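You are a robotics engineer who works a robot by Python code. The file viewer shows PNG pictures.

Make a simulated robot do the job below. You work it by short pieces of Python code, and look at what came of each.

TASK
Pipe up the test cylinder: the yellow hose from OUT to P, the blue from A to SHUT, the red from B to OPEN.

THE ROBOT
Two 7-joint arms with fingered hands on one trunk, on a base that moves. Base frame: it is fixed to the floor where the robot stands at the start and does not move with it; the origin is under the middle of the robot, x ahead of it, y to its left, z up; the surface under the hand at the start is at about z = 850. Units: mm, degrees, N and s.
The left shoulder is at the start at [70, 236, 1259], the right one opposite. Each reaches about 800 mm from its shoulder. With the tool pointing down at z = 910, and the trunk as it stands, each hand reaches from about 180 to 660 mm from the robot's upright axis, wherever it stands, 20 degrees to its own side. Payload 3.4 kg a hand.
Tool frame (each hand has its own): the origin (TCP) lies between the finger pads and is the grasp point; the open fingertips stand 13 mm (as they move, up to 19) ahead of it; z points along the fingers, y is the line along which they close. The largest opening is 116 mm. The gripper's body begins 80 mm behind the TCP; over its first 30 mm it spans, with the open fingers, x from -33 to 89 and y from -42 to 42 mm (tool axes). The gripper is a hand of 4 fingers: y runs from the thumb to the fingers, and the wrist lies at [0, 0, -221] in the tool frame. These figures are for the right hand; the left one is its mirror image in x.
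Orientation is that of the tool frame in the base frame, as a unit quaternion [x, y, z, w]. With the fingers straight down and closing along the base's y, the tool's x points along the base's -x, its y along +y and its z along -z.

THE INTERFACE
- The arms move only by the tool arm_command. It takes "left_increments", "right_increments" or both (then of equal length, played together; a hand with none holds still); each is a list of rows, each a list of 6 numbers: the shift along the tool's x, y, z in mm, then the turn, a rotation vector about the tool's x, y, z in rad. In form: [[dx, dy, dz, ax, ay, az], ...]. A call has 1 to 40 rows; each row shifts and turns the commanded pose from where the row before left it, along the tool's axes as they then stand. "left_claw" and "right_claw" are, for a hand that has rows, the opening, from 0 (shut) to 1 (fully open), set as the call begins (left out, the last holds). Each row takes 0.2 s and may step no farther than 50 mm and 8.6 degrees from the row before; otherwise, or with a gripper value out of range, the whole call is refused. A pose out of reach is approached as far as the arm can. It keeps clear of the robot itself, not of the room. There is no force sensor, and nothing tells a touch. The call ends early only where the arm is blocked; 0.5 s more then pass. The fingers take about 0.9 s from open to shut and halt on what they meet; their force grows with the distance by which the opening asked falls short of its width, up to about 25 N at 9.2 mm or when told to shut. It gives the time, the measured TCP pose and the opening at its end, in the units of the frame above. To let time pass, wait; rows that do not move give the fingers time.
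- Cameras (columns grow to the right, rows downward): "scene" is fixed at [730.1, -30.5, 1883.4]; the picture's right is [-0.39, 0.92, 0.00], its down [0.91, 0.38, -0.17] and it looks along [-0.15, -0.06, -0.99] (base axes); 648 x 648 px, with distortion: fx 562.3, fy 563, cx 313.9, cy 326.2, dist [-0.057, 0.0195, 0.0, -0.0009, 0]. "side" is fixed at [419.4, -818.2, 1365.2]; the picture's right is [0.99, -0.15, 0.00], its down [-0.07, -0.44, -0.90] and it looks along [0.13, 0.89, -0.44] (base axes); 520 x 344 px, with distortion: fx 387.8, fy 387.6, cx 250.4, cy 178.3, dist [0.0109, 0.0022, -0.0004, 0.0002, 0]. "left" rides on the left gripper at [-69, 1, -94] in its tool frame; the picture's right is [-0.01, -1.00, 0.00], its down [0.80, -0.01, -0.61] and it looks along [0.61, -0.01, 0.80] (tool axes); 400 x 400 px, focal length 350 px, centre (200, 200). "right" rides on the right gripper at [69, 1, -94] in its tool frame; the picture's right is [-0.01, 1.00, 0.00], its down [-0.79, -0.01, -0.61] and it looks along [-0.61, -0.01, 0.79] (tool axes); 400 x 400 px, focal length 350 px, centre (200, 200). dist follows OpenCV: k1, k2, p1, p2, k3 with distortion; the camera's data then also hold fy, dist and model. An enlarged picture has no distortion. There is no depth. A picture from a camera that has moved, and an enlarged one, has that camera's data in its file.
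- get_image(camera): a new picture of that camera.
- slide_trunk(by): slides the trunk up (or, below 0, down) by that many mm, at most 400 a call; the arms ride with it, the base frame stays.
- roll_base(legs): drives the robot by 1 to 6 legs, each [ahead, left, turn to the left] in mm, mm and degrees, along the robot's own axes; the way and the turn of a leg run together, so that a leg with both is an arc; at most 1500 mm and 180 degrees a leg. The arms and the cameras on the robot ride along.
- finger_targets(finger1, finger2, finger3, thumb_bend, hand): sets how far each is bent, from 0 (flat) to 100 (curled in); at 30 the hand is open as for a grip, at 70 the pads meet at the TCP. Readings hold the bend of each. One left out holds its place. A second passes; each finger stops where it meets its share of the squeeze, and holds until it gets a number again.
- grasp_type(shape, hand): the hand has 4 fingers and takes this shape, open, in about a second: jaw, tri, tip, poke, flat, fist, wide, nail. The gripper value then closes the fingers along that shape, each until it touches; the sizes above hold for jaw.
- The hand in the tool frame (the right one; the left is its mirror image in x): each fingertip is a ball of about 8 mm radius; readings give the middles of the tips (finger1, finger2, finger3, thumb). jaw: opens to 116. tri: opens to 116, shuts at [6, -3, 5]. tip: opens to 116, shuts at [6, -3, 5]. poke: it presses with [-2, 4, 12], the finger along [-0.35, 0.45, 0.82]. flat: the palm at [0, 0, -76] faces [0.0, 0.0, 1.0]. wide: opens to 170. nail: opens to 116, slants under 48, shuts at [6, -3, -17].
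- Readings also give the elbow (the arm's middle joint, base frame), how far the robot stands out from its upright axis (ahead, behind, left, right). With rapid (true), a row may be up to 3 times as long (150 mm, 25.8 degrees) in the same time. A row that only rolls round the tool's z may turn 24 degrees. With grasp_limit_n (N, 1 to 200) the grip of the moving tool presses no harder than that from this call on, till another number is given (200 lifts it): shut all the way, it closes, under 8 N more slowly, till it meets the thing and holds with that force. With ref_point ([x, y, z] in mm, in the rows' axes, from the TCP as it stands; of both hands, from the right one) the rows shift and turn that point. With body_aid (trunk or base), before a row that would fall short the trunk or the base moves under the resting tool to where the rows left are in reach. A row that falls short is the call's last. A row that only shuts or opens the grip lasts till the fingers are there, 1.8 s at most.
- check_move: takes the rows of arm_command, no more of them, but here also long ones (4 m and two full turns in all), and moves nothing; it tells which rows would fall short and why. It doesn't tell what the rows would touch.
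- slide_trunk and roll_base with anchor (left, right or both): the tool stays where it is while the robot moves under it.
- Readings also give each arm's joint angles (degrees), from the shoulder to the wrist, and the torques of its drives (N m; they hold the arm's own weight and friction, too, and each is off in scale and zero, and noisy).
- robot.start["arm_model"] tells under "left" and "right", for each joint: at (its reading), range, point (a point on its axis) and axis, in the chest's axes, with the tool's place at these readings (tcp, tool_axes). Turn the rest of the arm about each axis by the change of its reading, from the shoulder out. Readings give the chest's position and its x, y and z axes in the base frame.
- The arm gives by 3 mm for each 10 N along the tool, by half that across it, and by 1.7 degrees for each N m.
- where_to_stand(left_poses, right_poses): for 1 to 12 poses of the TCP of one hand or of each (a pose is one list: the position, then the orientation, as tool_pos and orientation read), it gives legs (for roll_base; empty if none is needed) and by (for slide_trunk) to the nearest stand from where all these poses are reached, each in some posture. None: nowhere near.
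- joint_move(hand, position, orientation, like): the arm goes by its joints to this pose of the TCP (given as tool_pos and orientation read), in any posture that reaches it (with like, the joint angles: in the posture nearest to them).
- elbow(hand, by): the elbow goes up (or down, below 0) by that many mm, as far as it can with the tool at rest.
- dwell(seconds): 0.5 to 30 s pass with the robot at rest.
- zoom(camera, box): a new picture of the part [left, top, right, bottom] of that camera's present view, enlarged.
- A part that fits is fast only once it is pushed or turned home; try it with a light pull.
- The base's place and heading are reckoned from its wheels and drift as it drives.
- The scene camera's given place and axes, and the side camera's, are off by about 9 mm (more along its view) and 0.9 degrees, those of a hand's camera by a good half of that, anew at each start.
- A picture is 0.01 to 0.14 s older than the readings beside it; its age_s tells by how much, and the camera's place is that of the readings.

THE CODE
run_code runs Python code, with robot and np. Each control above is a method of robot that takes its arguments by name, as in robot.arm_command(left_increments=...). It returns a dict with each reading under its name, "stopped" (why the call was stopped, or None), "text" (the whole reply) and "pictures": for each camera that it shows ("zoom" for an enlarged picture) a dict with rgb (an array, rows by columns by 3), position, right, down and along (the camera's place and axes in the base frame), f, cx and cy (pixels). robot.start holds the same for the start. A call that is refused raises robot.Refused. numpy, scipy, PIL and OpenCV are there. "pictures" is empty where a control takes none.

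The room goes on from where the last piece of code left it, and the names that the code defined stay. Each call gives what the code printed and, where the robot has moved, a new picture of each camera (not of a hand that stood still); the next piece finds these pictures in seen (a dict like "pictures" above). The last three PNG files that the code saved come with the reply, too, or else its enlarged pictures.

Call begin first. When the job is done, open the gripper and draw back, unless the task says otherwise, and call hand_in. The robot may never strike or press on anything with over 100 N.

Request:
begin()

```text
The code runs in /workdir/runs/start0.
clock: 0.0
left_tool_pos: [566.6, 50.1, 1152.5]
left_orientation: [0.0, 1.0, 0.0, -0.002]
left_opening: 115.8
left_shape: jaw
left_bend: [30.0, 30.0, 30.0, 30.0]
left_fingertips: [[-18.6, 66.1, 4.8], [18.7, 65.6, 4.3], [19.4, -65.5, 5.0], [-19.1, -66.4, 5.3]]
left_joint angles: [107.6, 8.4, -98.3, 54.4, -72.6, 95.5, -44.4]
left_joint torques: [15.23, 1.66, 4.68, -0.63, -0.09, -0.08, 0.13]
left_elbow: [333.6, 246.4, 1339.5]
right_tool_pos: [385.5, -277.7, 1161.2]
right_orientation: [0.001, 1.0, 0.001, 0.0]
right_opening: 115.7
right_shape: jaw
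right_bend: [30.0, 30.0, 30.0, 30.0]
right_fingertips: [[19.1, 66.0, 4.8], [-18.3, 65.4, 4.8], [-18.3, -67.1, 4.9], [19.4, -65.6, 5.2]]
right_joint angles: [-14.3, 124.5, 27.4, 120.2, -56.4, 81.5, 130.4]
right_joint torques: [6.98, 2.85, 3.69, -2.78, -0.08, 0.09, 0.02]
right_elbow: [136.5, -455.2, 1413.1]
trunk travel left (down, up): [-765.0, 175.0]
robot x, y, heading: [0.0, -0.7, 0.0]
stands out: [663.0, 263.0, 317.0, 533.0]
chest position: [3.6, -1.6, 1258.7]
chest axes: [[1.0, 0.0, -0.0028], [0.0, 1.0, 0.001], [0.0028, -0.001, 1.0]]
at 0 s; pictures: scene, right, left, side
```

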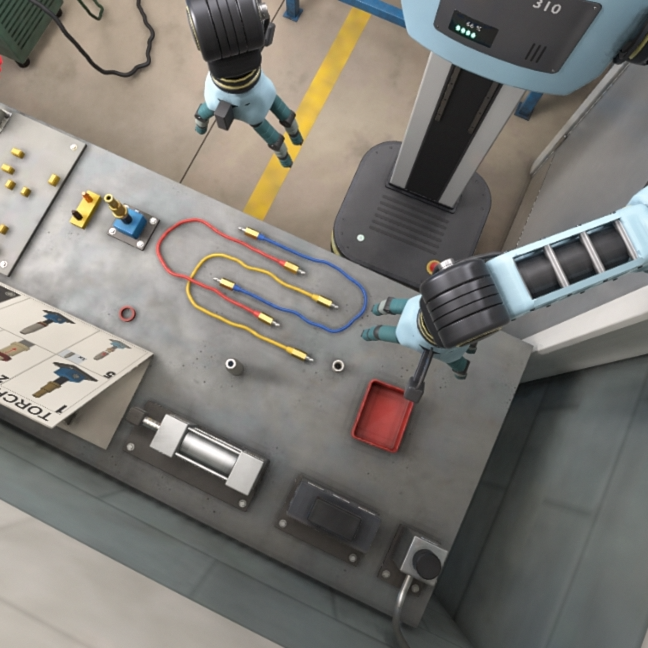

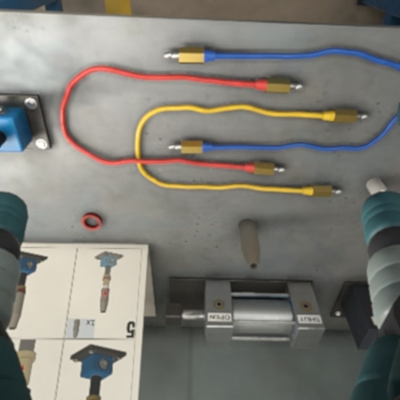

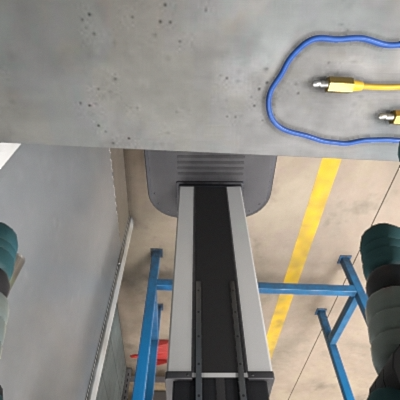

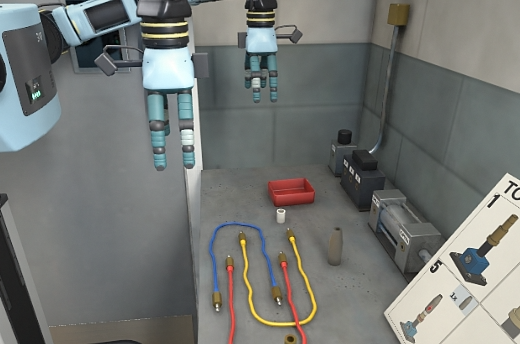

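```python
from PIL import Image
import json
print(robot.start.keys())
print(robot.start['arm_model'])
for k,v in robot.start['pictures'].items():
    print(k,{a:b for a,b in v.items() if a!='rgb'})
a=robot.zoom(camera='scene',box=[110,380,290,560])
b=robot.zoom(camera='scene',box=[270,440,460,630])
c=robot.zoom(camera='side',box=[310,110,450,290])
```

```text
dict_keys(['stopped', 'text', 'clock', 'left_tool_pos', 'left_orientation', 'left_opening', 'left_shape', 'left_bend', 'left_fingertips', 'left_joint angles', 'left_joint torques', 'left_elbow', 'right_tool_pos', 'right_orientation', 'right_opening', 'right_shape', 'right_bend', 'right_fingertips', 'right_joint angles', 'right_joint torques', 'right_elbow', 'trunk travel left (down, up)', 'robot x, y, heading', 'stands out', 'chest position', 'chest axes', 'pictures', 'arm_model'])
{'left': {'at': [107.58, 8.42, -98.34, 54.37, -72.64, 95.51, -44.44], 'range': [[-66.0, 170.0], [-23.0, 147.0], [-147.0, 147.0], [2.0, 144.0], [-164.0, 164.0], [-115.0, 115.0], [-172.0, 172.0]], 'point': [[66.5, 170.5, 0.1], [66.5, 237.4, 0.0], [143.8, 249.4, 24.8], [329.4, 249.4, 79.8], [416.0, 200.2, 98.1], [559.8, 53.7, 118.7], [560.1, 53.6, 63.7]], 'axis': [[0.0, -1.0, 0.001], [-0.3047, 0.001, 0.9524], [-0.9422, -0.1467, -0.3013], [0.2813, 0.1425, -0.949], [-0.6969, 0.7102, -0.0999], [0.7136, 0.7006, 0.0023], [-0.0044, 0.0011, 1.0]], 'slides': [False, False, False, False, False, False, False], 'tcp': [560.8, 53.4, -102.7], 'tool_axes': [[-1.0, -0.0006, -0.0044], [-0.0006, 1.0, -0.0011], [0.0044, -0.0011, -1.0]]}, 'right': {'at': [-14.25, 124.46, 27.42, 120.17, -56.36, 81.45, 130.41], 'range': [[-66.0, 170.0], [-23.0, 147.0], [-147.0, 147.0], [2.0, 144.0], [-164.0, 164.0], [-115.0, 115.0], [-172.0, 172.0]], 'point': [[66.5, -167.9, 0.5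], [66.5, -234.8, 0.5], [77.8, -302.4, 45.6], [131.5, -452.7, 155.2], [222.0, -407.2, 157.0], [377.8, -275.2, 127.0], [378.1, -275.3, 72.0]], 'axis': [[0.0, -1.0, 0.001], [-0.9699, 0.0003, 0.2435], [0.1378, -0.8239, 0.5497], [-0.2685, 0.5032, 0.8214], [0.755, 0.6395, -0.1449], [-0.6468, 0.7627, -0.0042], [0.0056, -0.0009, -1.0]], 'slides': [False, False, False, False, False, False, False], 'tcp': [379.0, -275.4, -94.4], 'tool_axes': [[-1.0, 0.0019, -0.0056], [0.0019, 1.0, -0.0008], [0.0056, -0.0009, -1.0]]}}
scene {'position': array([ 730.1,  -30.5, 1883.4]), 'right': array([-0.3882,  0.9216,  0.    ]), 'down': array([ 0.9087,  0.3828, -0.1664]), 'along': array([-0.1534, -0.0646, -0.9861]), 'f': 562.3, 'cx': 313.9, 'cy': 326.2, 'fy': 563.0, 'dist': array([-0.057 ,  0.0195,  0.    , -0.0009,  0.    ]), 'model': 'radial', 'age_s': 0.103}
right {'position': array([ 316.2, -277.5, 1256.1]), 'right': array([0.0114, 0.9999, 0.0011]), 'down': array([ 0.7963, -0.0096,  0.6049]), 'along': array([ 0.6049, -0.006 , -0.7963]), 'f': 349.8, 'cx': 200.0, 'cy': 200.0, 'age_s': 0.046}
left {'position': array([ 635.8,   51.7, 1246.6]), 'right': array([ 9.6e-03, -1.0e+00, -8.0e-04]), 'down': array([-0.7944, -0.0081,  0.6073]), 'along': array([-0.6073, -0.0052, -0.7944]), 'f': 349.8, 'cx': 200.0, 'cy': 200.0, 'age_s': 0.031}
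side {'position': array([ 419.4, -818.2, 1365.2]), 'right': array([ 0.9892, -0.1464,  0.    ]), 'down': array([-0.0651, -0.4399, -0.8957]), 'along': array([ 0.1312,  0.886 , -0.4447]), 'f': 387.8, 'cx': 250.4, 'cy': 178.3, 'fy': 387.6, 'dist': array([ 0.0109,  0.0022, -0.0004,  0.0002,  0.    ]), 'model': 'radial', 'age_s': 0.087}
at 0 s; pictures: 002_zoom.png, 003_zoom.png, 004_zoom.png
```

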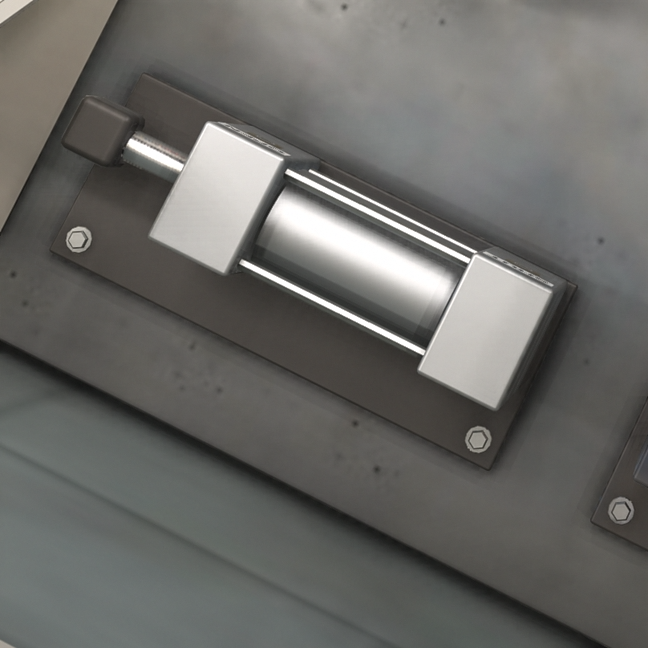

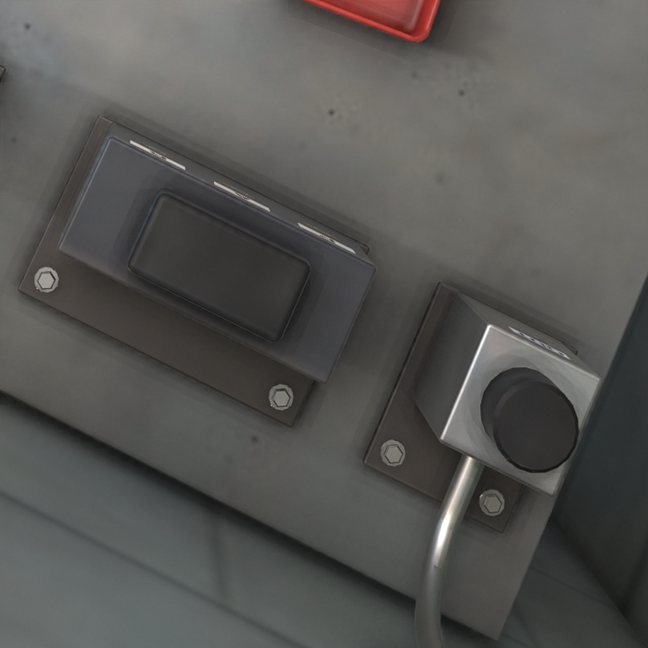

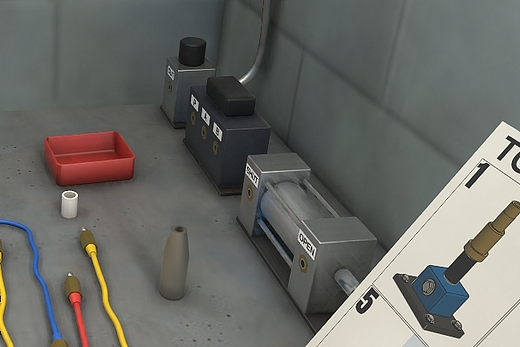

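```python
a=robot.zoom(camera='scene',box=[200,210,360,370])
b=robot.zoom(camera='right',box=[190,250,340,400])
c=robot.zoom(camera='right',box=[230,70,370,210])
```

```text
at 0 s; pictures: 005_zoom.png, 006_zoom.png, 007_zoom.png
```

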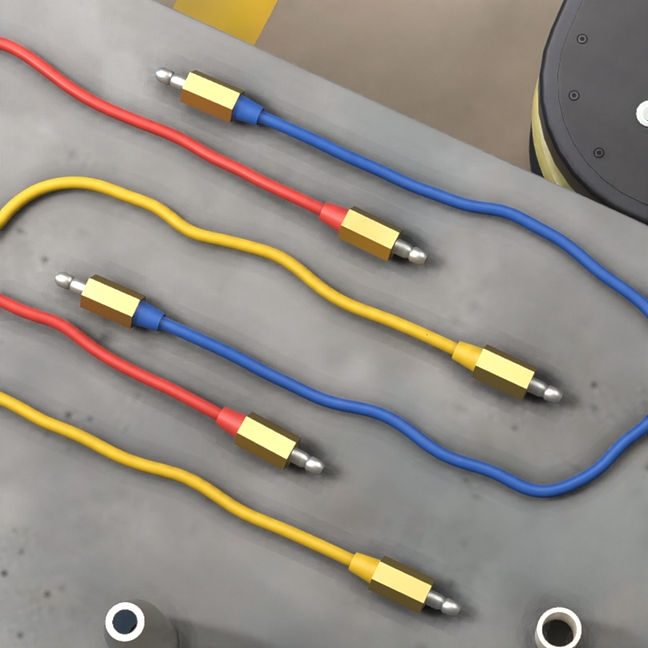

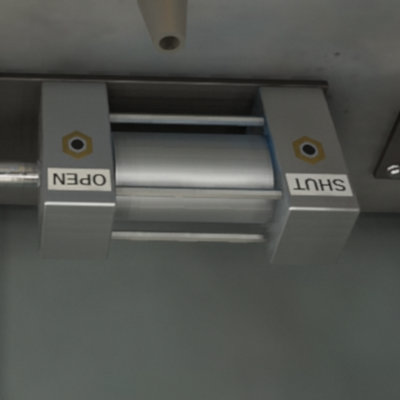

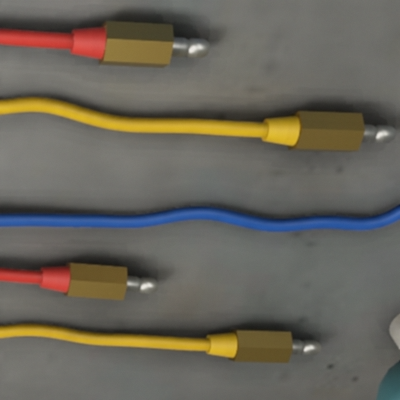

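```python
import cv2
from scipy.spatial.transform import Rotation as Rot
np.set_printoptions(precision=2,suppress=True,linewidth=150)
def ray(p,u,v):
    f=p['f'];fy=p.get('fy',f)
    if 'dist' in p and p['dist'] is not None:
        K=np.array([[f,0,p['cx']],[0,fy,p['cy']],[0,0,1.]])
        x,y=cv2.undistortPoints(np.array([[[u,v]]],float),K,np.array(p['dist'],float))[0,0]
    else:
        x,y=(u-p['cx'])/f,(v-p['cy'])/fy
    d=np.array(p['along'])+x*np.array(p['right'])+y*np.array(p['down'])
    return np.array(p['position'],float),d/np.linalg.norm(d)
def onz(p,u,v,z):
    o,d=ray(p,u,v);return o+d*(z-o[2])/d[2]
def onx(p,u,v,x):
    o,d=ray(p,u,v);return o+d*(x-o[0])/d[0]
def tri(obs):
    A=np.zeros((3,3));b=np.zeros(3);rs=[]
    for p,u,v in obs:
        o,d=ray(p,u,v);M=np.eye(3)-np.outer(d,d);A+=M;b+=M@o;rs.append((o,M))
    X=np.linalg.solve(A,b)
    return X,[round(float(np.linalg.norm(M@(X-o))),1) for o,M in rs]
def proj(p,X):
    X=np.array(X,float)-np.array(p['position'])
    x,y,z=X@p['right'],X@p['down'],X@p['along']
    x/=z;y/=z
    if 'dist' in p and p['dist'] is not None:
        k1,k2,p1,p2,k3=p['dist'];r2=x*x+y*y;s=1+k1*r2+k2*r2*r2+k3*r2**3
        x,y=x*s+2*p1*x*y+p2*(r2+2*x*x),y*s+p1*(r2+2*y*y)+2*p2*x*y
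    return np.array([p['f']*x+p['cx'],p.get('fy',p['f'])*y+p['cy']])
S0=robot.start['pictures']
sc,rc,lc,sd=S0['scene'],S0['right'],S0['left'],S0['side']
zs=a['pictures']['zoom'];zr=c['pictures']['zoom'];zr2=b['pictures']['zoom']
print({k:v for k,v in zs.items() if k!='rgb'})
for n,s,r,d in [('red near',(370,235),(138,45),(230,261)),('yel near',(504,371),(331,131),(242,236)),('red far',(267,441),(98,281),(283,257)),('yel far',(401,585),(263,346),(291,236))]:
    print(n,tri([(zs,*s),(zr,*r)]),tri([(zs,*s),(zr,*r),(sd,*d)]),onz(zs,*s,857),onz(zr,*r,857))
print('blue',tri([(zs,211,97),(rc,191,56)]),tri([(zs,111,300),(rc,192,147)]))
print('cone',tri([(zs,125,621),(zr2,170,43)]), 'white',tri([(zs,558,627),(sd,281,211)]))
for n,u in dict(tray1=(372,379),tray2=(413,390),tray3=(397,453),tray4=(351,438),edge1=(100,146),edge2=(532,346),c3=(416,627)).items(): print(n,onz(sc,*u,850))
```

```text
{'position': array([ 730.1,  -30.5, 1883.4]), 'right': array([-0.39,  0.92,  0.  ]), 'down': array([ 0.91,  0.38, -0.17]), 'along': array([-0.15, -0.06, -0.99]), 'f': 2268.9, 'cx': 461.3, 'cy': 470.7, 'age_s': 0.103}
red near (array([ 472.18, -182.99,  815.95]), [4.0, 4.0]) (array([ 471.28, -181.09,  847.49]), [10.3, 12.4, 8.9]) [ 484.12 -180.36  857.  ] [ 455.73 -188.75  857.  ]
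yel near (array([509.89, -94.72, 828.12]), [6.2, 6.2]) (array([508.22, -95.24, 848.46]), [10.0, 10.1, 7.7]) [519.7  -97.69 857.  ] [ 493.46 -102.31  857.  ]
red far (array([ 587.49, -188.63,  825.9 ]), [1.7, 1.7]) (array([ 583.23, -186.07,  849.22]), [8.0, 10.6, 8.7]) [ 592.35 -185.45  857.  ] [ 567.14 -193.69  857.  ]
yel far (array([ 625.47, -101.28,  832.36]), [3.5, 3.5]) (array([ 622.32, -100.94,  843.97]), [6.6, 5.8, 5.4]) [ 629.67 -102.55  857.  ] [ 605.77 -108.71  857.  ]
blue (array([ 436.49, -289.43,  801.58]), [0.2, 0.2]) (array([ 553.62, -289.55,  819.45]), [1.5, 1.5])
cone (array([ 695.87, -202.94,  913.57]), [1.5, 1.5]) white (array([616.67, -28.  , 872.83]), [4.9, 4.9])
tray1 [618.44  38.32 850.  ]
tray2 [607.99 115.32 850.  ]
tray3 [724.55 129.84 850.  ]
tray4 [731.95  43.12 850.  ]
edge1 [ 399.21 -633.    850.  ]
edge2 [445.55 292.27 850.  ]
c3 [988.01 270.89 850.  ]
at 0 s; pictures: none, as the robot has not moved
```

```python
ST=dict(robot.start)
def upd(r):
    for k,v in r.items():
        if k not in('pictures','text'): ST[k]=v
    if r.get('stopped'): print('STOPPED:',r['stopped'])
    return r
def pose(h):
    return np.array(ST[h+'_tool_pos'],float),Rot.from_quat(ST[h+'_orientation']).as_matrix()
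def rows_to(p0,R0,p1,R1,step=25,astep=6):
    rv=Rot.from_matrix(R0.T@R1).as_rotvec()
    n=int(max(1,np.ceil(np.linalg.norm(p1-p0)/step),np.ceil(np.degrees(np.linalg.norm(rv))/astep)))
    rows=[]
    for i in range(n):
        Ri=R0@Rot.from_rotvec(rv*i/n).as_matrix()
        rows.append([float(x) for x in list(Ri.T@((p1-p0)/n))+list(rv/n)])
    return rows
def Rt(yaw=0,tilt=0,flip=False,roll=0):
    # fingers down, tilted toward heading 'yaw'; flip: tool x points ahead
    R=np.diag([-1.,1,-1])
    if flip: R=R@Rot.from_euler('z',180,degrees=True).as_matrix()
    return Rot.from_euler('z',yaw,degrees=True).as_matrix()@Rot.from_euler('x',roll,degrees=True).as_matrix()@Rot.from_euler('y',-tilt,degrees=True).as_matrix()@R
def path_rows(h,wps,step=25,astep=6):
    p,R=pose(h);rows=[]
    for w in wps:
        p1=np.array(w[0],float);R1=R if w[1] is None else w[1]
        rows+=rows_to(p,R,p1,R1,step,astep);p,R=p1,R1
    return rows
def go(h,wps,step=25,astep=6,claw=None,**kw):
    rows=path_rows(h,wps,step,astep);r=None
    while rows:
        k={h+'_increments':rows[:40]};rows=rows[40:]
        if claw is not None:k[h+'_claw']=claw
        r=upd(robot.arm_command(**k,**kw))
        if r.get('stopped'):break
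    p,R=pose(h);e=p-np.array(wps[-1][0])
    if np.linalg.norm(e)>3: print('pos err',e,r['text'][:300])
    return r
def mv(h,p,R=None,**kw): return go(h,[(p,R)],**kw)
def chk(h,wps):
    rows=path_rows(h,wps,200,40)
    return robot.check_move(**{h+'_increments':rows})['text']
def show(h):
    p,R=pose(h);print(h,p,'z',R[:,2],'x',R[:,0],'open',ST[h+'_opening'],'J',ST[h+'_joint angles'],'t',ST['clock'])
def grip(h,c,n=1,**kw):
    return upd(robot.arm_command(**{h+'_increments':[[0]*6]*n,h+'_claw':c},**kw))
def save(p,n): Image.fromarray(np.array(p['rgb'],np.uint8)).save(n+'.png')
def Z(cam,box):
    r=robot.zoom(camera=cam,box=[int(round(x)) for x in box]);return r['pictures']['zoom']
def G(cam):
    r=robot.get_image(camera=cam);return r['pictures'][cam]
def mont(ps,n,cols=3):
    ims=[np.array(p['rgb'] if isinstance(p,dict) else p,np.uint8) for p in ps]
    H=max(i.shape[0] for i in ims);W=max(i.shape[1] for i in ims);cols=min(cols,len(ims));rws=-(-len(ims)//cols)
    M=np.zeros((rws*H,cols*W,3),np.uint8)
    for k,i in enumerate(ims): M[k//cols*H:k//cols*H+i.shape[0],k%cols*W:k%cols*W+i.shape[1]]=i
    Image.fromarray(M).save(n+'.png')
ims=[];ims2=[]
for shp in ['jaw','tri','tip','nail']:
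    r=upd(robot.grasp_type(shape=shp,hand='right'))
    print(shp,'open',r['right_fingertips'],r['right_tool_pos'])
    for cl in [0.3,0.12]:
        r=grip('right',cl,3)
        print(cl,r['right_opening'],r['right_fingertips'],r['right_bend'])
    ims.append(G('right'));ims2.append(Z('side',[90,40,260,200]))
mont(ims,'h1',4);mont(ims2,'h2',2)
print(r['text'])
```

```text
jaw open [[19.1, 66.0, 4.8], [-18.3, 65.4, 4.8], [-18.3, -67.1, 4.9], [19.4, -65.6, 5.2]] [385.2, -277.4, 1161.5]
0.3 33.9 [[18.9, 25.2, 4.9], [-18.7, 24.3, 4.5], [-19.7, -25.4, 5.1], [19.1, -25.6, 4.8]] [58.0, 58.0, 58.0, 58.0]
0.12 14.4 [[19.8, 14.9, 5.3], [-19.5, 15.1, 5.7], [-19.4, -14.6, 5.1], [19.0, -14.9, 3.9]] [66.0, 66.0, 66.0, 65.0]
tri open [[18.6, 64.8, 5.1], [-18.8, 64.2, 5.2], [-19.2, -64.1, 5.0], [18.5, -65.2, 5.4]] [384.7, -276.9, 1161.7]
0.3 34.9 [[18.9, 26.3, 5.1], [-18.6, 26.1, 5.4], [-19.1, -27.0, 4.6], [19.1, -24.9, 4.4]] [58.0, 58.0, 58.0, 58.0]
0.12 13.4 [[18.8, 14.1, 5.4], [-19.1, 14.0, 4.3], [-19.1, -14.5, 4.3], [18.2, -13.6, 4.2]] [66.0, 66.0, 66.0, 65.0]
tip open [[19.1, 64.3, 5.1], [-18.7, 65.4, 5.3], [-19.2, -65.1, 5.1], [19.2, -64.1, 5.2]] [384.7, -276.9, 1161.7]
0.3 33.3 [[18.5, 24.6, 5.1], [-18.3, 25.0, 4.5], [-18.8, -25.0, 5.6], [19.0, -24.6, 5.5]] [58.0, 59.0, 59.0, 59.0]
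0.12 14.4 [[19.2, 14.0, 4.0], [-19.3, 14.5, 4.0], [-19.3, -14.4, 3.4], [18.8, -14.5, 3.5]] [66.0, 66.0, 66.0, 65.0]
nail open [[19.4, 63.9, 5.1], [-18.8, 64.9, 4.5], [-19.1, -64.7, 4.9], [18.6, -65.5, 5.2]] [384.7, -276.9, 1161.7]
0.3 34.0 [[18.9, 24.5, -16.3], [-19.7, 24.2, -17.3], [-18.6, -24.4, -16.4], [19.1, -24.8, -17.4]] [62.0, 62.0, 62.0, 48.0]
0.12 13.8 [[19.7, 14.5, -17.2], [-19.2, 14.6, -17.8], [-18.7, -14.8, -17.7], [19.2, -15.1, -16.5]] [71.0, 71.0, 71.0, 48.0]
clock: 18.1
left_tool_pos: [566.5, 50.3, 1153.0]
left_orientation: [0.0, 1.0, 0.0, -0.002]
left_opening: 115.8
left_shape: jaw
left_bend: [30.0, 30.0, 30.0, 30.0]
left_fingertips: [[-18.6, 66.1, 4.8], [18.7, 65.6, 4.3], [19.4, -65.5, 5.0], [-19.1, -66.4, 5.3]]
left_joint angles: [107.6, 8.4, -98.3, 54.3, -72.6, 95.7, -44.5]
left_joint torques: [15.27, 1.56, 4.54, -0.74, -0.1, -0.07, 0.14]
left_elbow: [333.6, 246.4, 1339.5]
right_tool_pos: [384.7, -276.9, 1161.7]
right_orientation: [0.001, 1.0, 0.001, -0.001]
right_opening: 13.8
right_shape: nail
right_bend: [71.0, 71.0, 71.0, 48.0]
right_fingertips: [[19.7, 14.5, -17.2], [-19.2, 14.6, -17.8], [-18.7, -14.8, -17.7], [19.2, -15.1, -16.5]]
right_joint angles: [-14.1, 124.5, 27.5, 120.3, -56.2, 81.5, 130.5]
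right_joint torques: [7.05, 2.91, 3.67, -2.75, -0.09, 0.1, 0.05]
right_elbow: [136.5, -455.2, 1413.1]
right joints allow a turn about the tool's z of: [50.0, -310.0]
trunk travel left (down, up): [-765.0, 175.0]
robot x, y, heading: [0.0, -0.7, 0.0]
stands out: [663.0, 263.0, 317.0, 533.0]
chest position: [3.6, -1.6, 1258.7]
chest axes: [[1.0, 0.0, -0.0028], [0.0, 1.0, 0.001], [0.0028, -0.001, 1.0]]
at 18 s; pictures: scene, right, side, h1.png, h2.png
```

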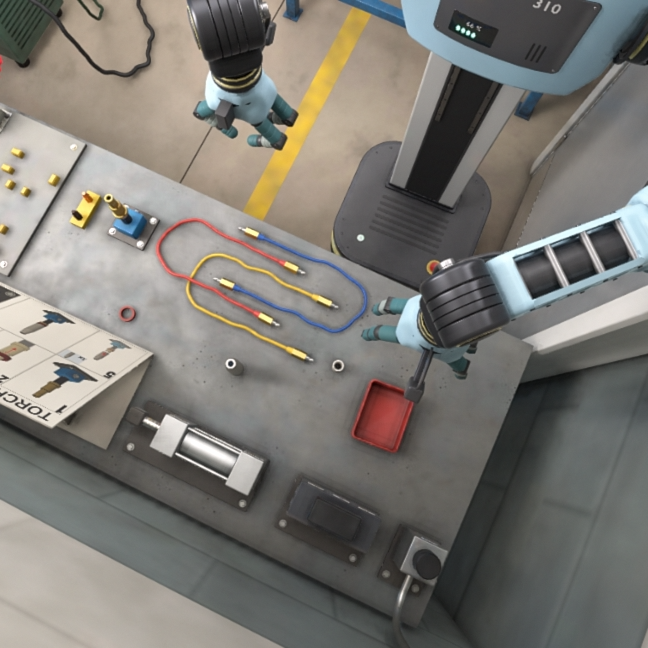

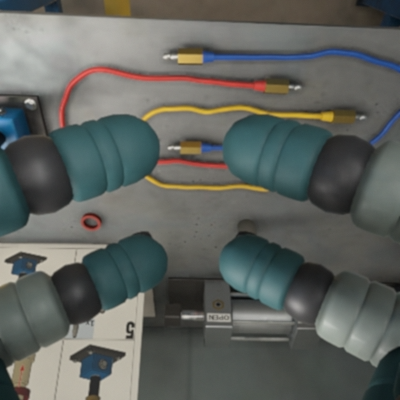

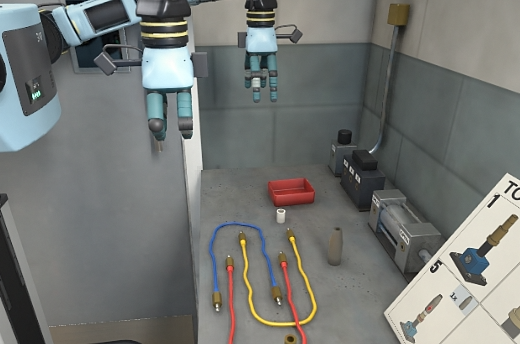

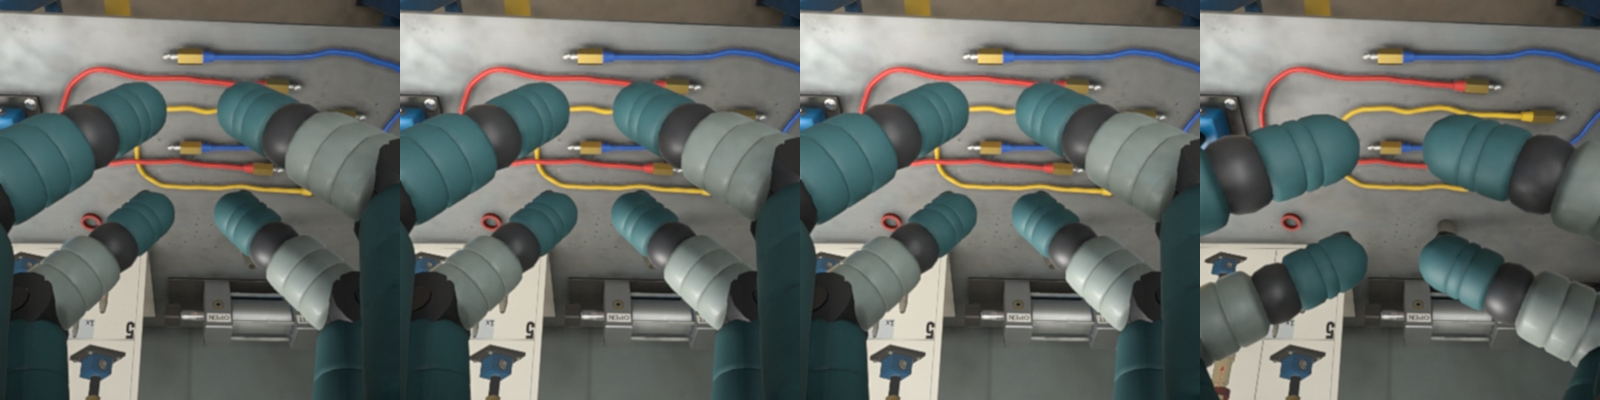

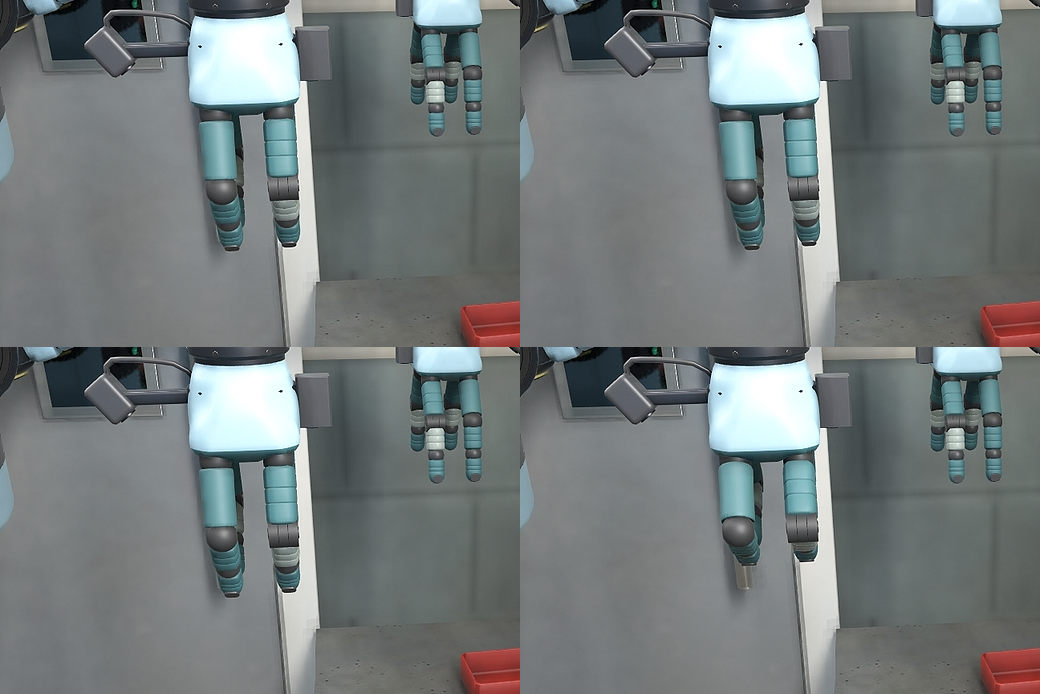

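```python
r=upd(robot.grasp_type(shape='jaw',hand='right'))
print('wall floor (side)',onz(sd,60,322,0),onz(sd,185,312,0))
print('wall floor (left cam)',onz(lc,133,218,0),onz(lc,90,395,0),onz(lc,125,150,0))
print('wall floor (scene)',onz(sc,532,172,0),onz(sc,610,75,0),onz(sc,505,270,0),onz(sc,523,382,0))
print('table far-left (side)',onz(sd,202,169,850),onz(sd,330,166,850),onz(sd,200,340,850))
print('base', [onz(sc,*u,300) for u in [(333,240),(350,175),(385,143),(490,200),(470,255)]])
print('base l', [onz(lc,*u,300) for u in [(146,152),(276,157),(150,200),(265,205)]])
print('post',tri([(sc,535,352),(sd,201,170)]))
a=Z('scene',[420,150,648,420]);b=Z('side',[0,0,344,344])
```

```text
wall floor (side) [-243.66  581.28    0.  ] [314.54 557.47   0.  ]
wall floor (left cam) [-426.21  355.46    0.  ] [-2245.83   885.54     0.  ] [-65.73 349.35   0.  ]
wall floor (scene) [-388.28  353.23    0.  ] [-881.91  504.06    0.  ] [ -3.9  382.57   0.  ] [338.99 569.73   0.  ]
table far-left (side) [430.74 295.45 850.  ] [835.44 258.36 850.  ] [ 404.1  -363.48  850.  ]
base [array([ 225.79, -182.03,  300.  ]), array([  17.52, -212.8 ,  300.  ]), array([-120.85, -153.87,  300.  ]), array([-73.87, 203.44, 300.  ]), array([110.82, 205.96, 300.  ])]
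base l [array([ 96.74, 213.8 , 300.  ]), array([  83.06, -189.49,  300.  ]), array([-89.59, 215.85, 300.  ]), array([-107.24, -178.53,  300.  ])]
post (array([438.51, 308.4 , 836.46]), [11.6, 11.6])
at 19 s; pictures: scene, right, side, 030_zoom.png, 031_zoom.png
```

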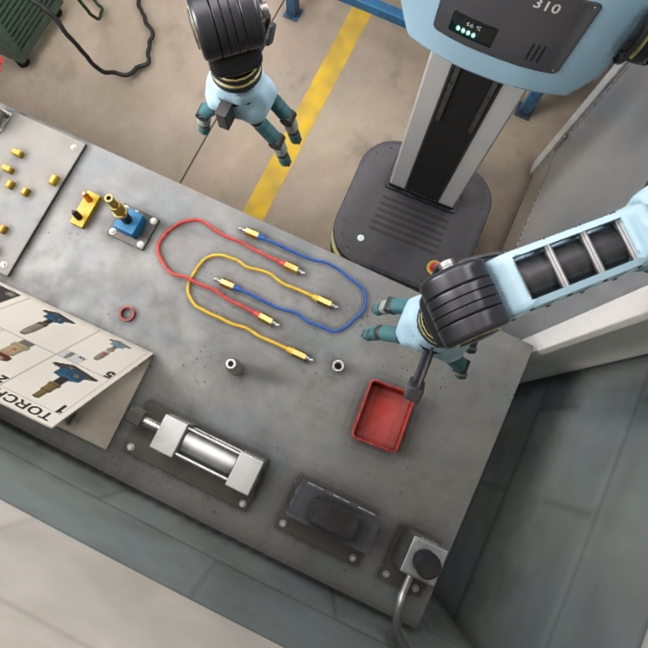

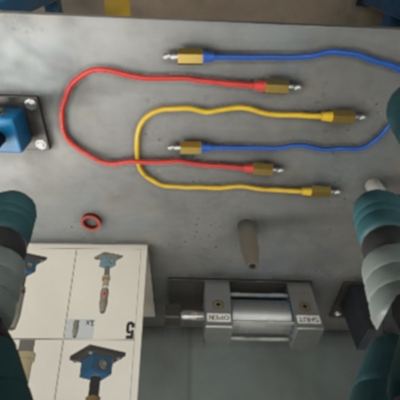

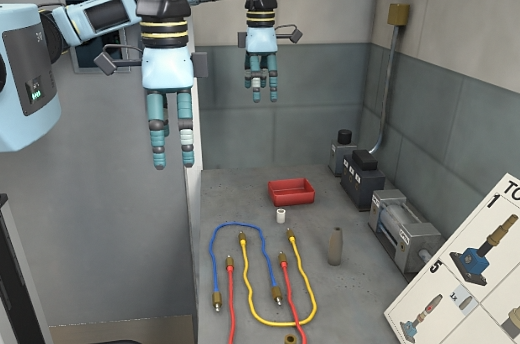

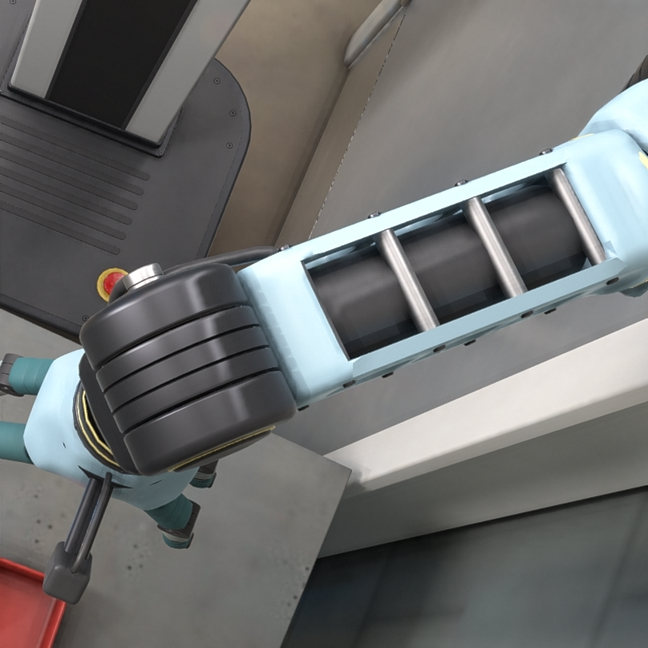

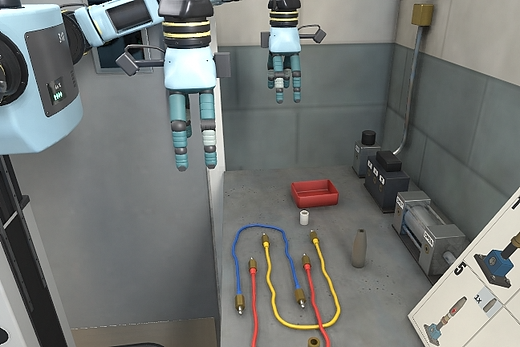

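```python
wps=[([500,110,1152],Rt(yaw=90)),([450,170,1130],Rt(yaw=180))]
print(chk('left',wps))
```

```text
every row is in reach
left fingertips at the last pose, as now bent (base frame): [[430.0, 106.0, 1125.0], [468.0, 106.0, 1125.0], [468.0, 238.0, 1125.0], [430.0, 238.0, 1125.0]]
at 19 s; pictures: scene, side
```

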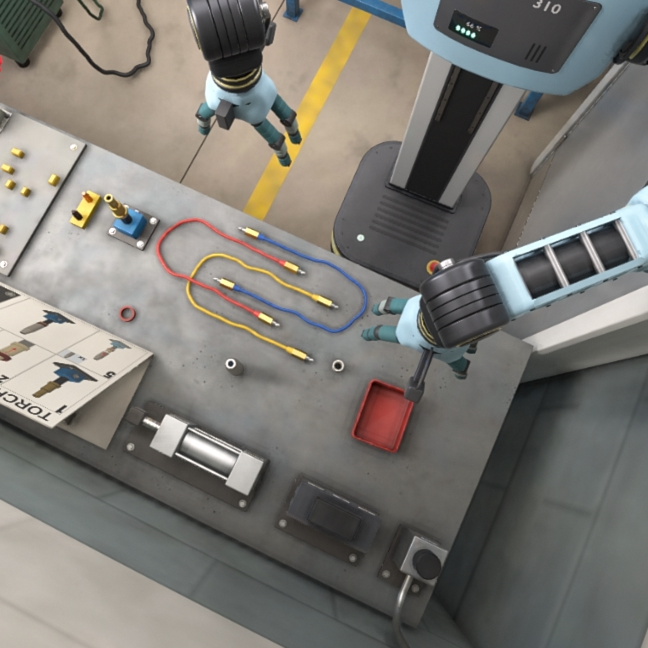

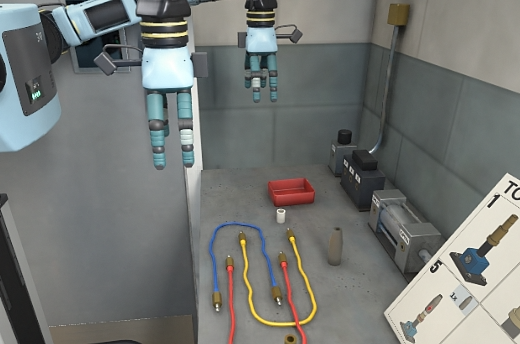

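```python
r=go('left',wps);show('left');print(ST['left_elbow'],ST['stands out'])
```

```text
STOPPED: stopped in row 5 (left hand): the arm was blocked; the commanded pose is now the measured one
pos err [ 103.8 -107.    22.5] clock: 20.4
left_tool_pos: [553.8, 63.0, 1152.5]
left_orientation: [-0.147, 0.989, 0.003, 0.001]
left_opening: 115.8
left_shape: jaw
left_bend: [30.0, 30.0, 30.0, 30.0]
left_fingertips: [[-18.6, 66.1, 4.8], [18.7, 65.6, 4.3], [19.4, -65.5, 5.0], [-19.1, -66.4, 5.3]]
left_joint angles: [108.8, 13.0, 
left [ 553.8   63.  1152.5] z [ 0.    0.01 -1.  ] x [-0.96 -0.29 -0.  ] open 115.8 J [108.8, 13.0, -99.1, 62.0, -71.9, 94.6, -24.8] t 20.4
[326.9, 270.8, 1343.9] [649.0, 263.0, 339.0, 533.0]
at 20 s; pictures: scene, left, side
```

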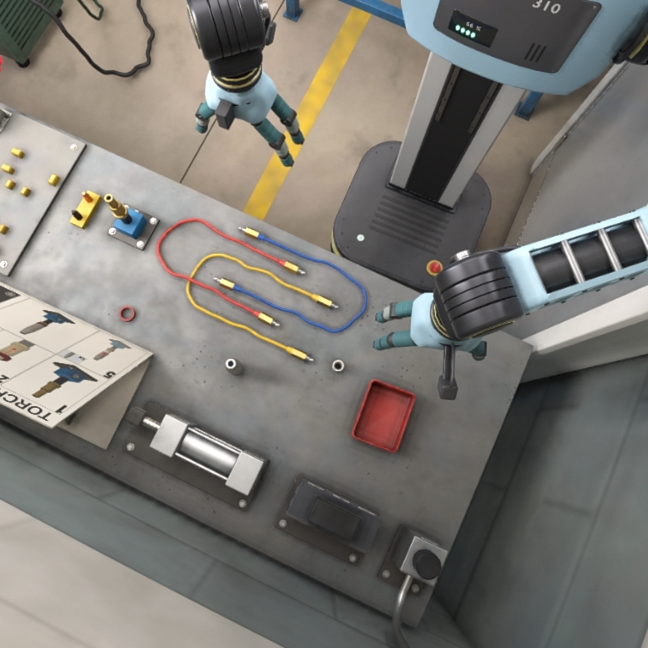

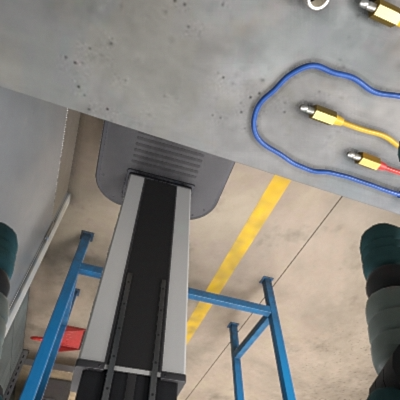

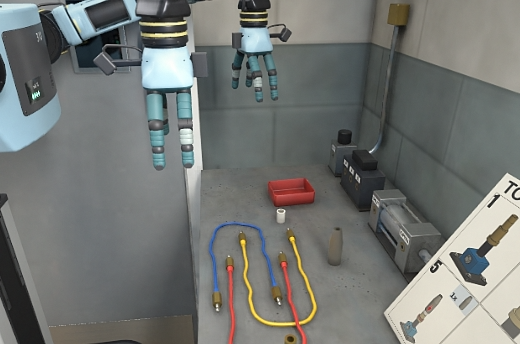

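```python
print(r['text'])
zb=b;za=a
def plane(p,u1,u2):
    o,d1=ray(p,*u1);o,d2=ray(p,*u2);n=np.cross(d1,d2);n/=np.linalg.norm(n);return o,n
def hit(p,u,pl):
    o,d=ray(p,*u);return o+d*((pl[0]-o)@pl[1])/(d@pl[1])
pl=plane(za,(280,240),(385,45))
print('panel bottom edge',hit(zb,(50,330),pl),hit(zb,(210,317),pl))
l2=seen['left']
pl=plane(l2,(67,110),(58,195))
print('panel bottom edge',hit(zb,(50,330),pl),hit(zb,(210,317),pl))
# white post edges (vertical): intersect the planes
for es,ez in [(((648,318),(305,450)),((206,100),(220,330))),(((648,388),(362,490)),((222,20),(224,165)))]:
    pl=plane(za,*es);print('post',hit(zb,ez[0],pl),hit(zb,ez[1],pl))
z1=Z('side',[60,0,260,120]);z2=Z('left',[0,60,200,400])
```

```text
clock: 20.4
left_tool_pos: [553.8, 63.0, 1152.5]
left_orientation: [-0.147, 0.989, 0.003, 0.001]
left_opening: 115.8
left_shape: jaw
left_bend: [30.0, 30.0, 30.0, 30.0]
left_fingertips: [[-18.6, 66.1, 4.8], [18.7, 65.6, 4.3], [19.4, -65.5, 5.0], [-19.1, -66.4, 5.3]]
left_joint angles: [108.8, 13.0, -99.1, 62.0, -71.9, 94.6, -24.8]
left_joint torques: [15.19, 1.41, 5.14, -1.0, -0.05, 0.01, 0.08]
left_elbow: [326.9, 270.8, 1343.9]
right_tool_pos: [384.3, -276.9, 1161.9]
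right_orientation: [0.001, 1.0, 0.001, -0.001]
right_opening: 116.1
right_shape: jaw
right_bend: [30.0, 30.0, 30.0, 27.0]
right_fingertips: [[18.6, 65.4, 4.9], [-18.5, 65.8, 4.5], [-18.7, -65.9, 5.3], [19.9, -65.8, 4.8]]
right_joint angles: [-14.1, 124.6, 27.6, 120.3, -56.1, 81.5, 130.6]
right_joint torques: [7.31, 2.71, 3.65, -2.71, -0.09, 0.1, 0.06]
right_elbow: [135.9, -453.9, 1414.5]
left joints allow a turn about the tool's z of: [140.0, -200.0]
trunk travel left (down, up): [-765.0, 175.0]
robot x, y, heading: [0.0, -0.7, 0.0]
stands out: [649.0, 263.0, 339.0, 533.0]
chest position: [3.4, -2.1, 1258.7]
chest axes: [[1.0, 0.0, -0.0026], [0.0, 1.0, 0.0014], [0.0026, -0.0014, 1.0]]
stopped in row 5 (left hand): the arm was blocked; the commanded pose is now the measured one
panel bottom edge [-243.77  339.69  223.54] [345.2  257.77 283.16]
panel bottom edge [-255.88  360.85  202.68] [338.41 356.19 184.18]
post [ 389.83  315.03 1067.19] [374.7  318.37 147.9 ]
post [ 447.92  301.97 1282.44] [430.13 336.54 848.76]
at 20 s; pictures: 037_zoom.png, 038_zoom.png
```

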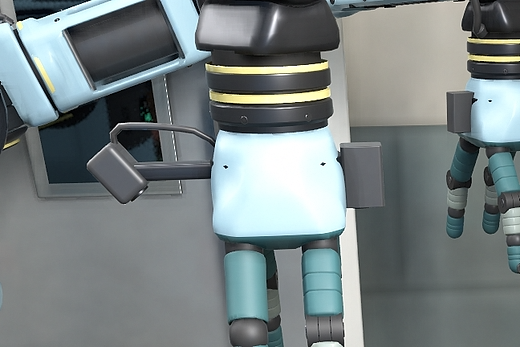

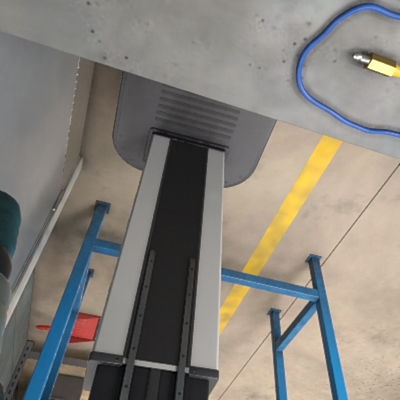

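```python
r=upd(robot.roll_base(legs=[[0,-220,0]]));print(r['text'])
```

```text
clock: 22.7
left_tool_pos: [554.5, -154.5, 1153.0]
left_orientation: [-0.146, 0.989, 0.004, 0.0]
left_opening: 115.8
left_shape: jaw
left_bend: [30.0, 30.0, 30.0, 30.0]
left_fingertips: [[-18.6, 66.1, 4.8], [18.7, 65.6, 4.3], [19.4, -65.5, 5.0], [-19.1, -66.4, 5.3]]
left_joint angles: [108.8, 12.9, -99.1, 61.8, -71.9, 94.6, -25.0]
left_joint torques: [14.95, 2.14, 4.91, -0.56, -0.12, -0.08, 0.12]
left_elbow: [327.9, 51.7, 1342.8]
right_tool_pos: [383.3, -492.4, 1162.1]
right_orientation: [0.002, 1.0, 0.002, -0.001]
right_opening: 116.1
right_shape: jaw
right_bend: [30.0, 30.0, 30.0, 27.0]
right_fingertips: [[18.6, 65.4, 4.9], [-18.5, 65.8, 4.5], [-18.7, -65.9, 5.3], [19.9, -65.8, 4.8]]
right_joint angles: [-14.1, 124.5, 27.5, 120.3, -56.1, 81.6, 130.6]
right_joint torques: [6.42, 3.36, 3.82, -2.67, -0.01, 0.02, 0.07]
right_elbow: [133.0, -668.7, 1414.3]
trunk travel left (down, up): [-765.0, 175.0]
robot x, y, heading: [3.9, -214.7, -0.4]
stands out: [649.0, 263.0, 338.0, 535.0]
chest position: [2.9, -217.4, 1259.8]
chest axes: [[1.0, -0.0012, -0.0028], [0.0012, 1.0, 0.002], [0.0028, -0.002, 1.0]]
at 23 s; pictures: scene, right, left, side
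```

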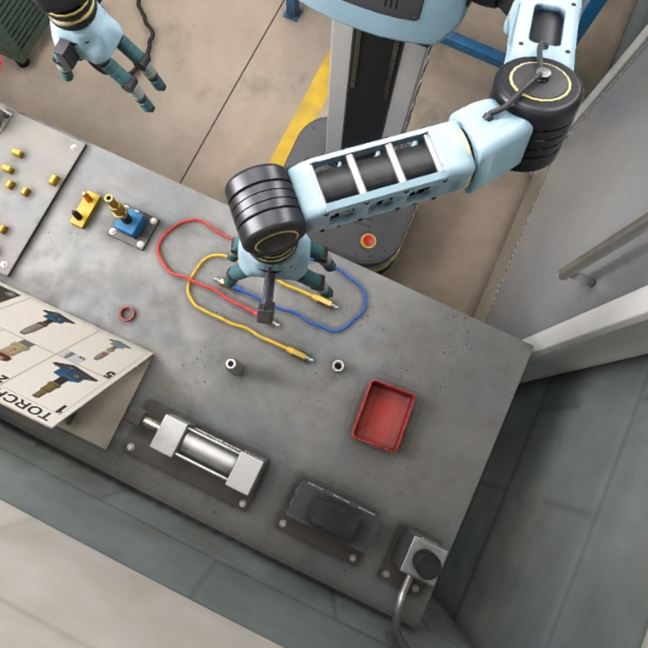

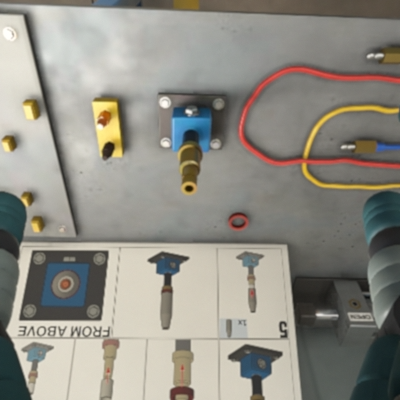

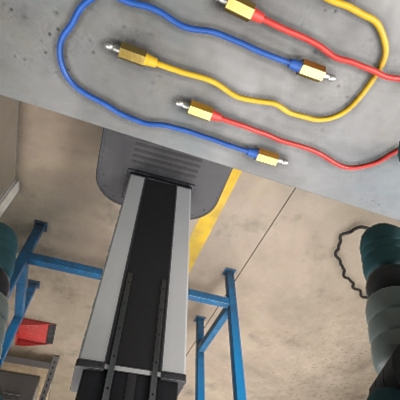

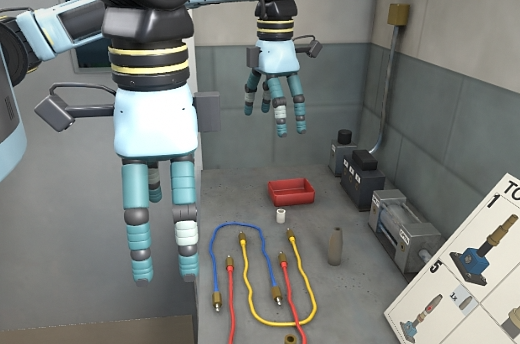

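```python
AM=robot.start['arm_model']
def fk(h,q,chest=None):
    m=AM[h];T=np.eye(4);pts=[]
    for i in range(7):
        a=np.array(m['axis'][i]);a=a/np.linalg.norm(a);p=np.array(m['point'][i])
        pts.append(T[:3,:3]@p+T[:3,3])
        Ri=Rot.from_rotvec(a*np.radians(q[i]-m['at'][i])).as_matrix()
        Ti=np.eye(4);Ti[:3,:3]=Ri;Ti[:3,3]=p-Ri@p;T=T@Ti
    P=T[:3,:3]@np.array(m['tcp'])+T[:3,3];R=T[:3,:3]@np.array(m['tool_axes']).T
    c,C=chest if chest is not None else (np.array(ST['chest position']),np.array(ST['chest axes']).T)
    return c+C@P,C@R,[c+C@x for x in pts]
print(fk('left',ST['left_joint angles']),pose('left'))
p,R=pose('left')
r=go('left',[([554,-140,1150],Rt(yaw=100)),([554,-130,1130],Rt(yaw=180))]);show('left');print(ST['left_elbow'],ST['stands out'])
```

```text
(array([ 551.48, -153.04, 1155.26]), array([[-0.96, -0.29,  0.  ],
       [-0.29,  0.96,  0.  ],
       [-0.  ,  0.  , -1.  ]]), [array([  69.6 ,  -46.98, 1260.05]), array([  69.69,   19.92, 1260.09]), array([ 145.42,   38.08, 1285.96]), array([ 329.54,   52.92, 1343.85]), array([ 413.85,   -0.65, 1360.51]), array([ 550.85, -154.06, 1376.66]), array([ 551.05, -153.83, 1321.66])]) (array([ 554.5, -154.5, 1153. ]), array([[-0.96, -0.29, -0.  ],
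       [-0.29,  0.96,  0.01],
       [-0.  ,  0.01, -1.  ]]))
left [ 553.7 -127.5 1131.2] z [-0. -0. -1.] x [ 1. -0. -0.] open 115.8 J [114.7, 16.5, -112.9, 67.9, -62.1, 85.5, 135.4] t 29.2
[319.6, 70.4, 1361.1] [604.0, 263.0, 363.0, 533.0]
at 29 s; pictures: scene, left, side
```

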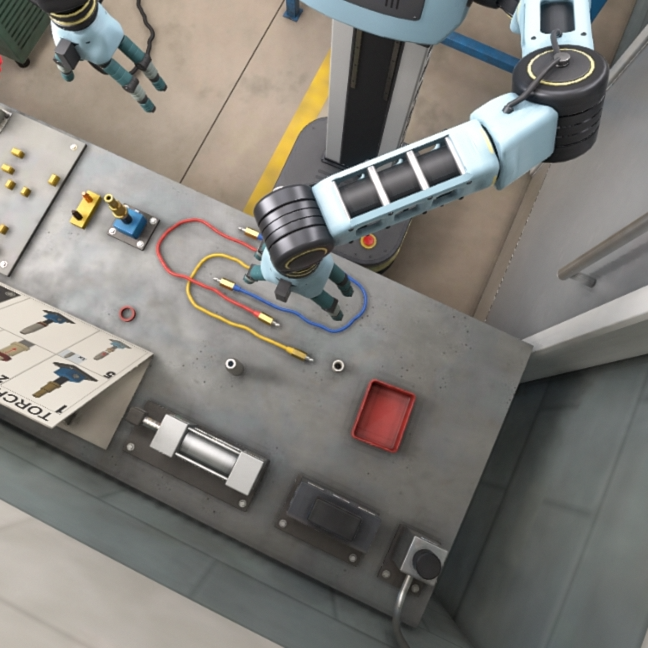

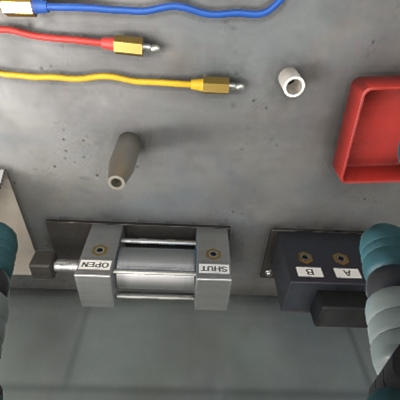

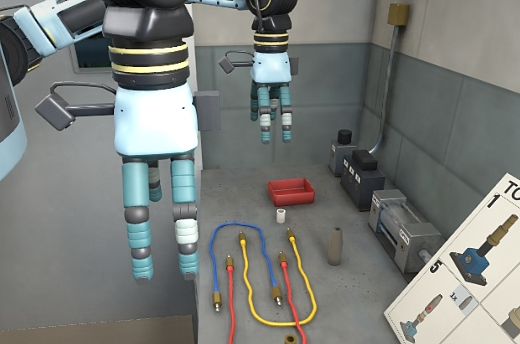

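```python
print(chk('right',[([250,-520,1080],Rt())]))
r=mv('right',[250,-520,1080],Rt());show('right');print(ST['right_elbow'],ST['stands out'])
```

```text
right hand would fall short: row 1 (row 1: joint 4 at its end (1 is at the shoulder); short by 45.0 mm and 0.0 degrees; the last pose is in reach with the trunk moved by -100.0 mm; with body_aid the robot looks for a place from which the rows are in reach)
right fingertips at the last pose, as now bent (base frame): [[232.0, -455.0, 1075.0], [270.0, -455.0, 1075.0], [270.0, -587.0, 1075.0], [232.0, -587.0, 1075.0]]
pos err [38.7  6.4 23.7] clock: 31.0
left_tool_pos: [553.6, -127.3, 1131.6]
left_orientation: [1.0, -0.002, -0.002, 0.001]
left_opening: 115.8
left_shape: jaw
left_bend: [30.0, 30.0, 30.0, 30.0]
left_fingertips: [[-18.6, 66.1, 4.8], [18.7, 65.6, 4.3], [19.4, -65.5, 5.0], [-19.1, -66.4, 5.3]]
left_joint angles: [114.8, 16.6,
right [ 288.7 -513.6 1103.7] z [-0.  0. -1.] x [-1.  0.  0.] open 116.0 J [30.3, 105.7, -16.7, 144.1, -70.4, 87.2, 137.4] t 31.0
[59.4, -718.2, 1329.5] [604.0, 263.0, 363.0, 577.0]
at 31 s; pictures: scene, right, side
```

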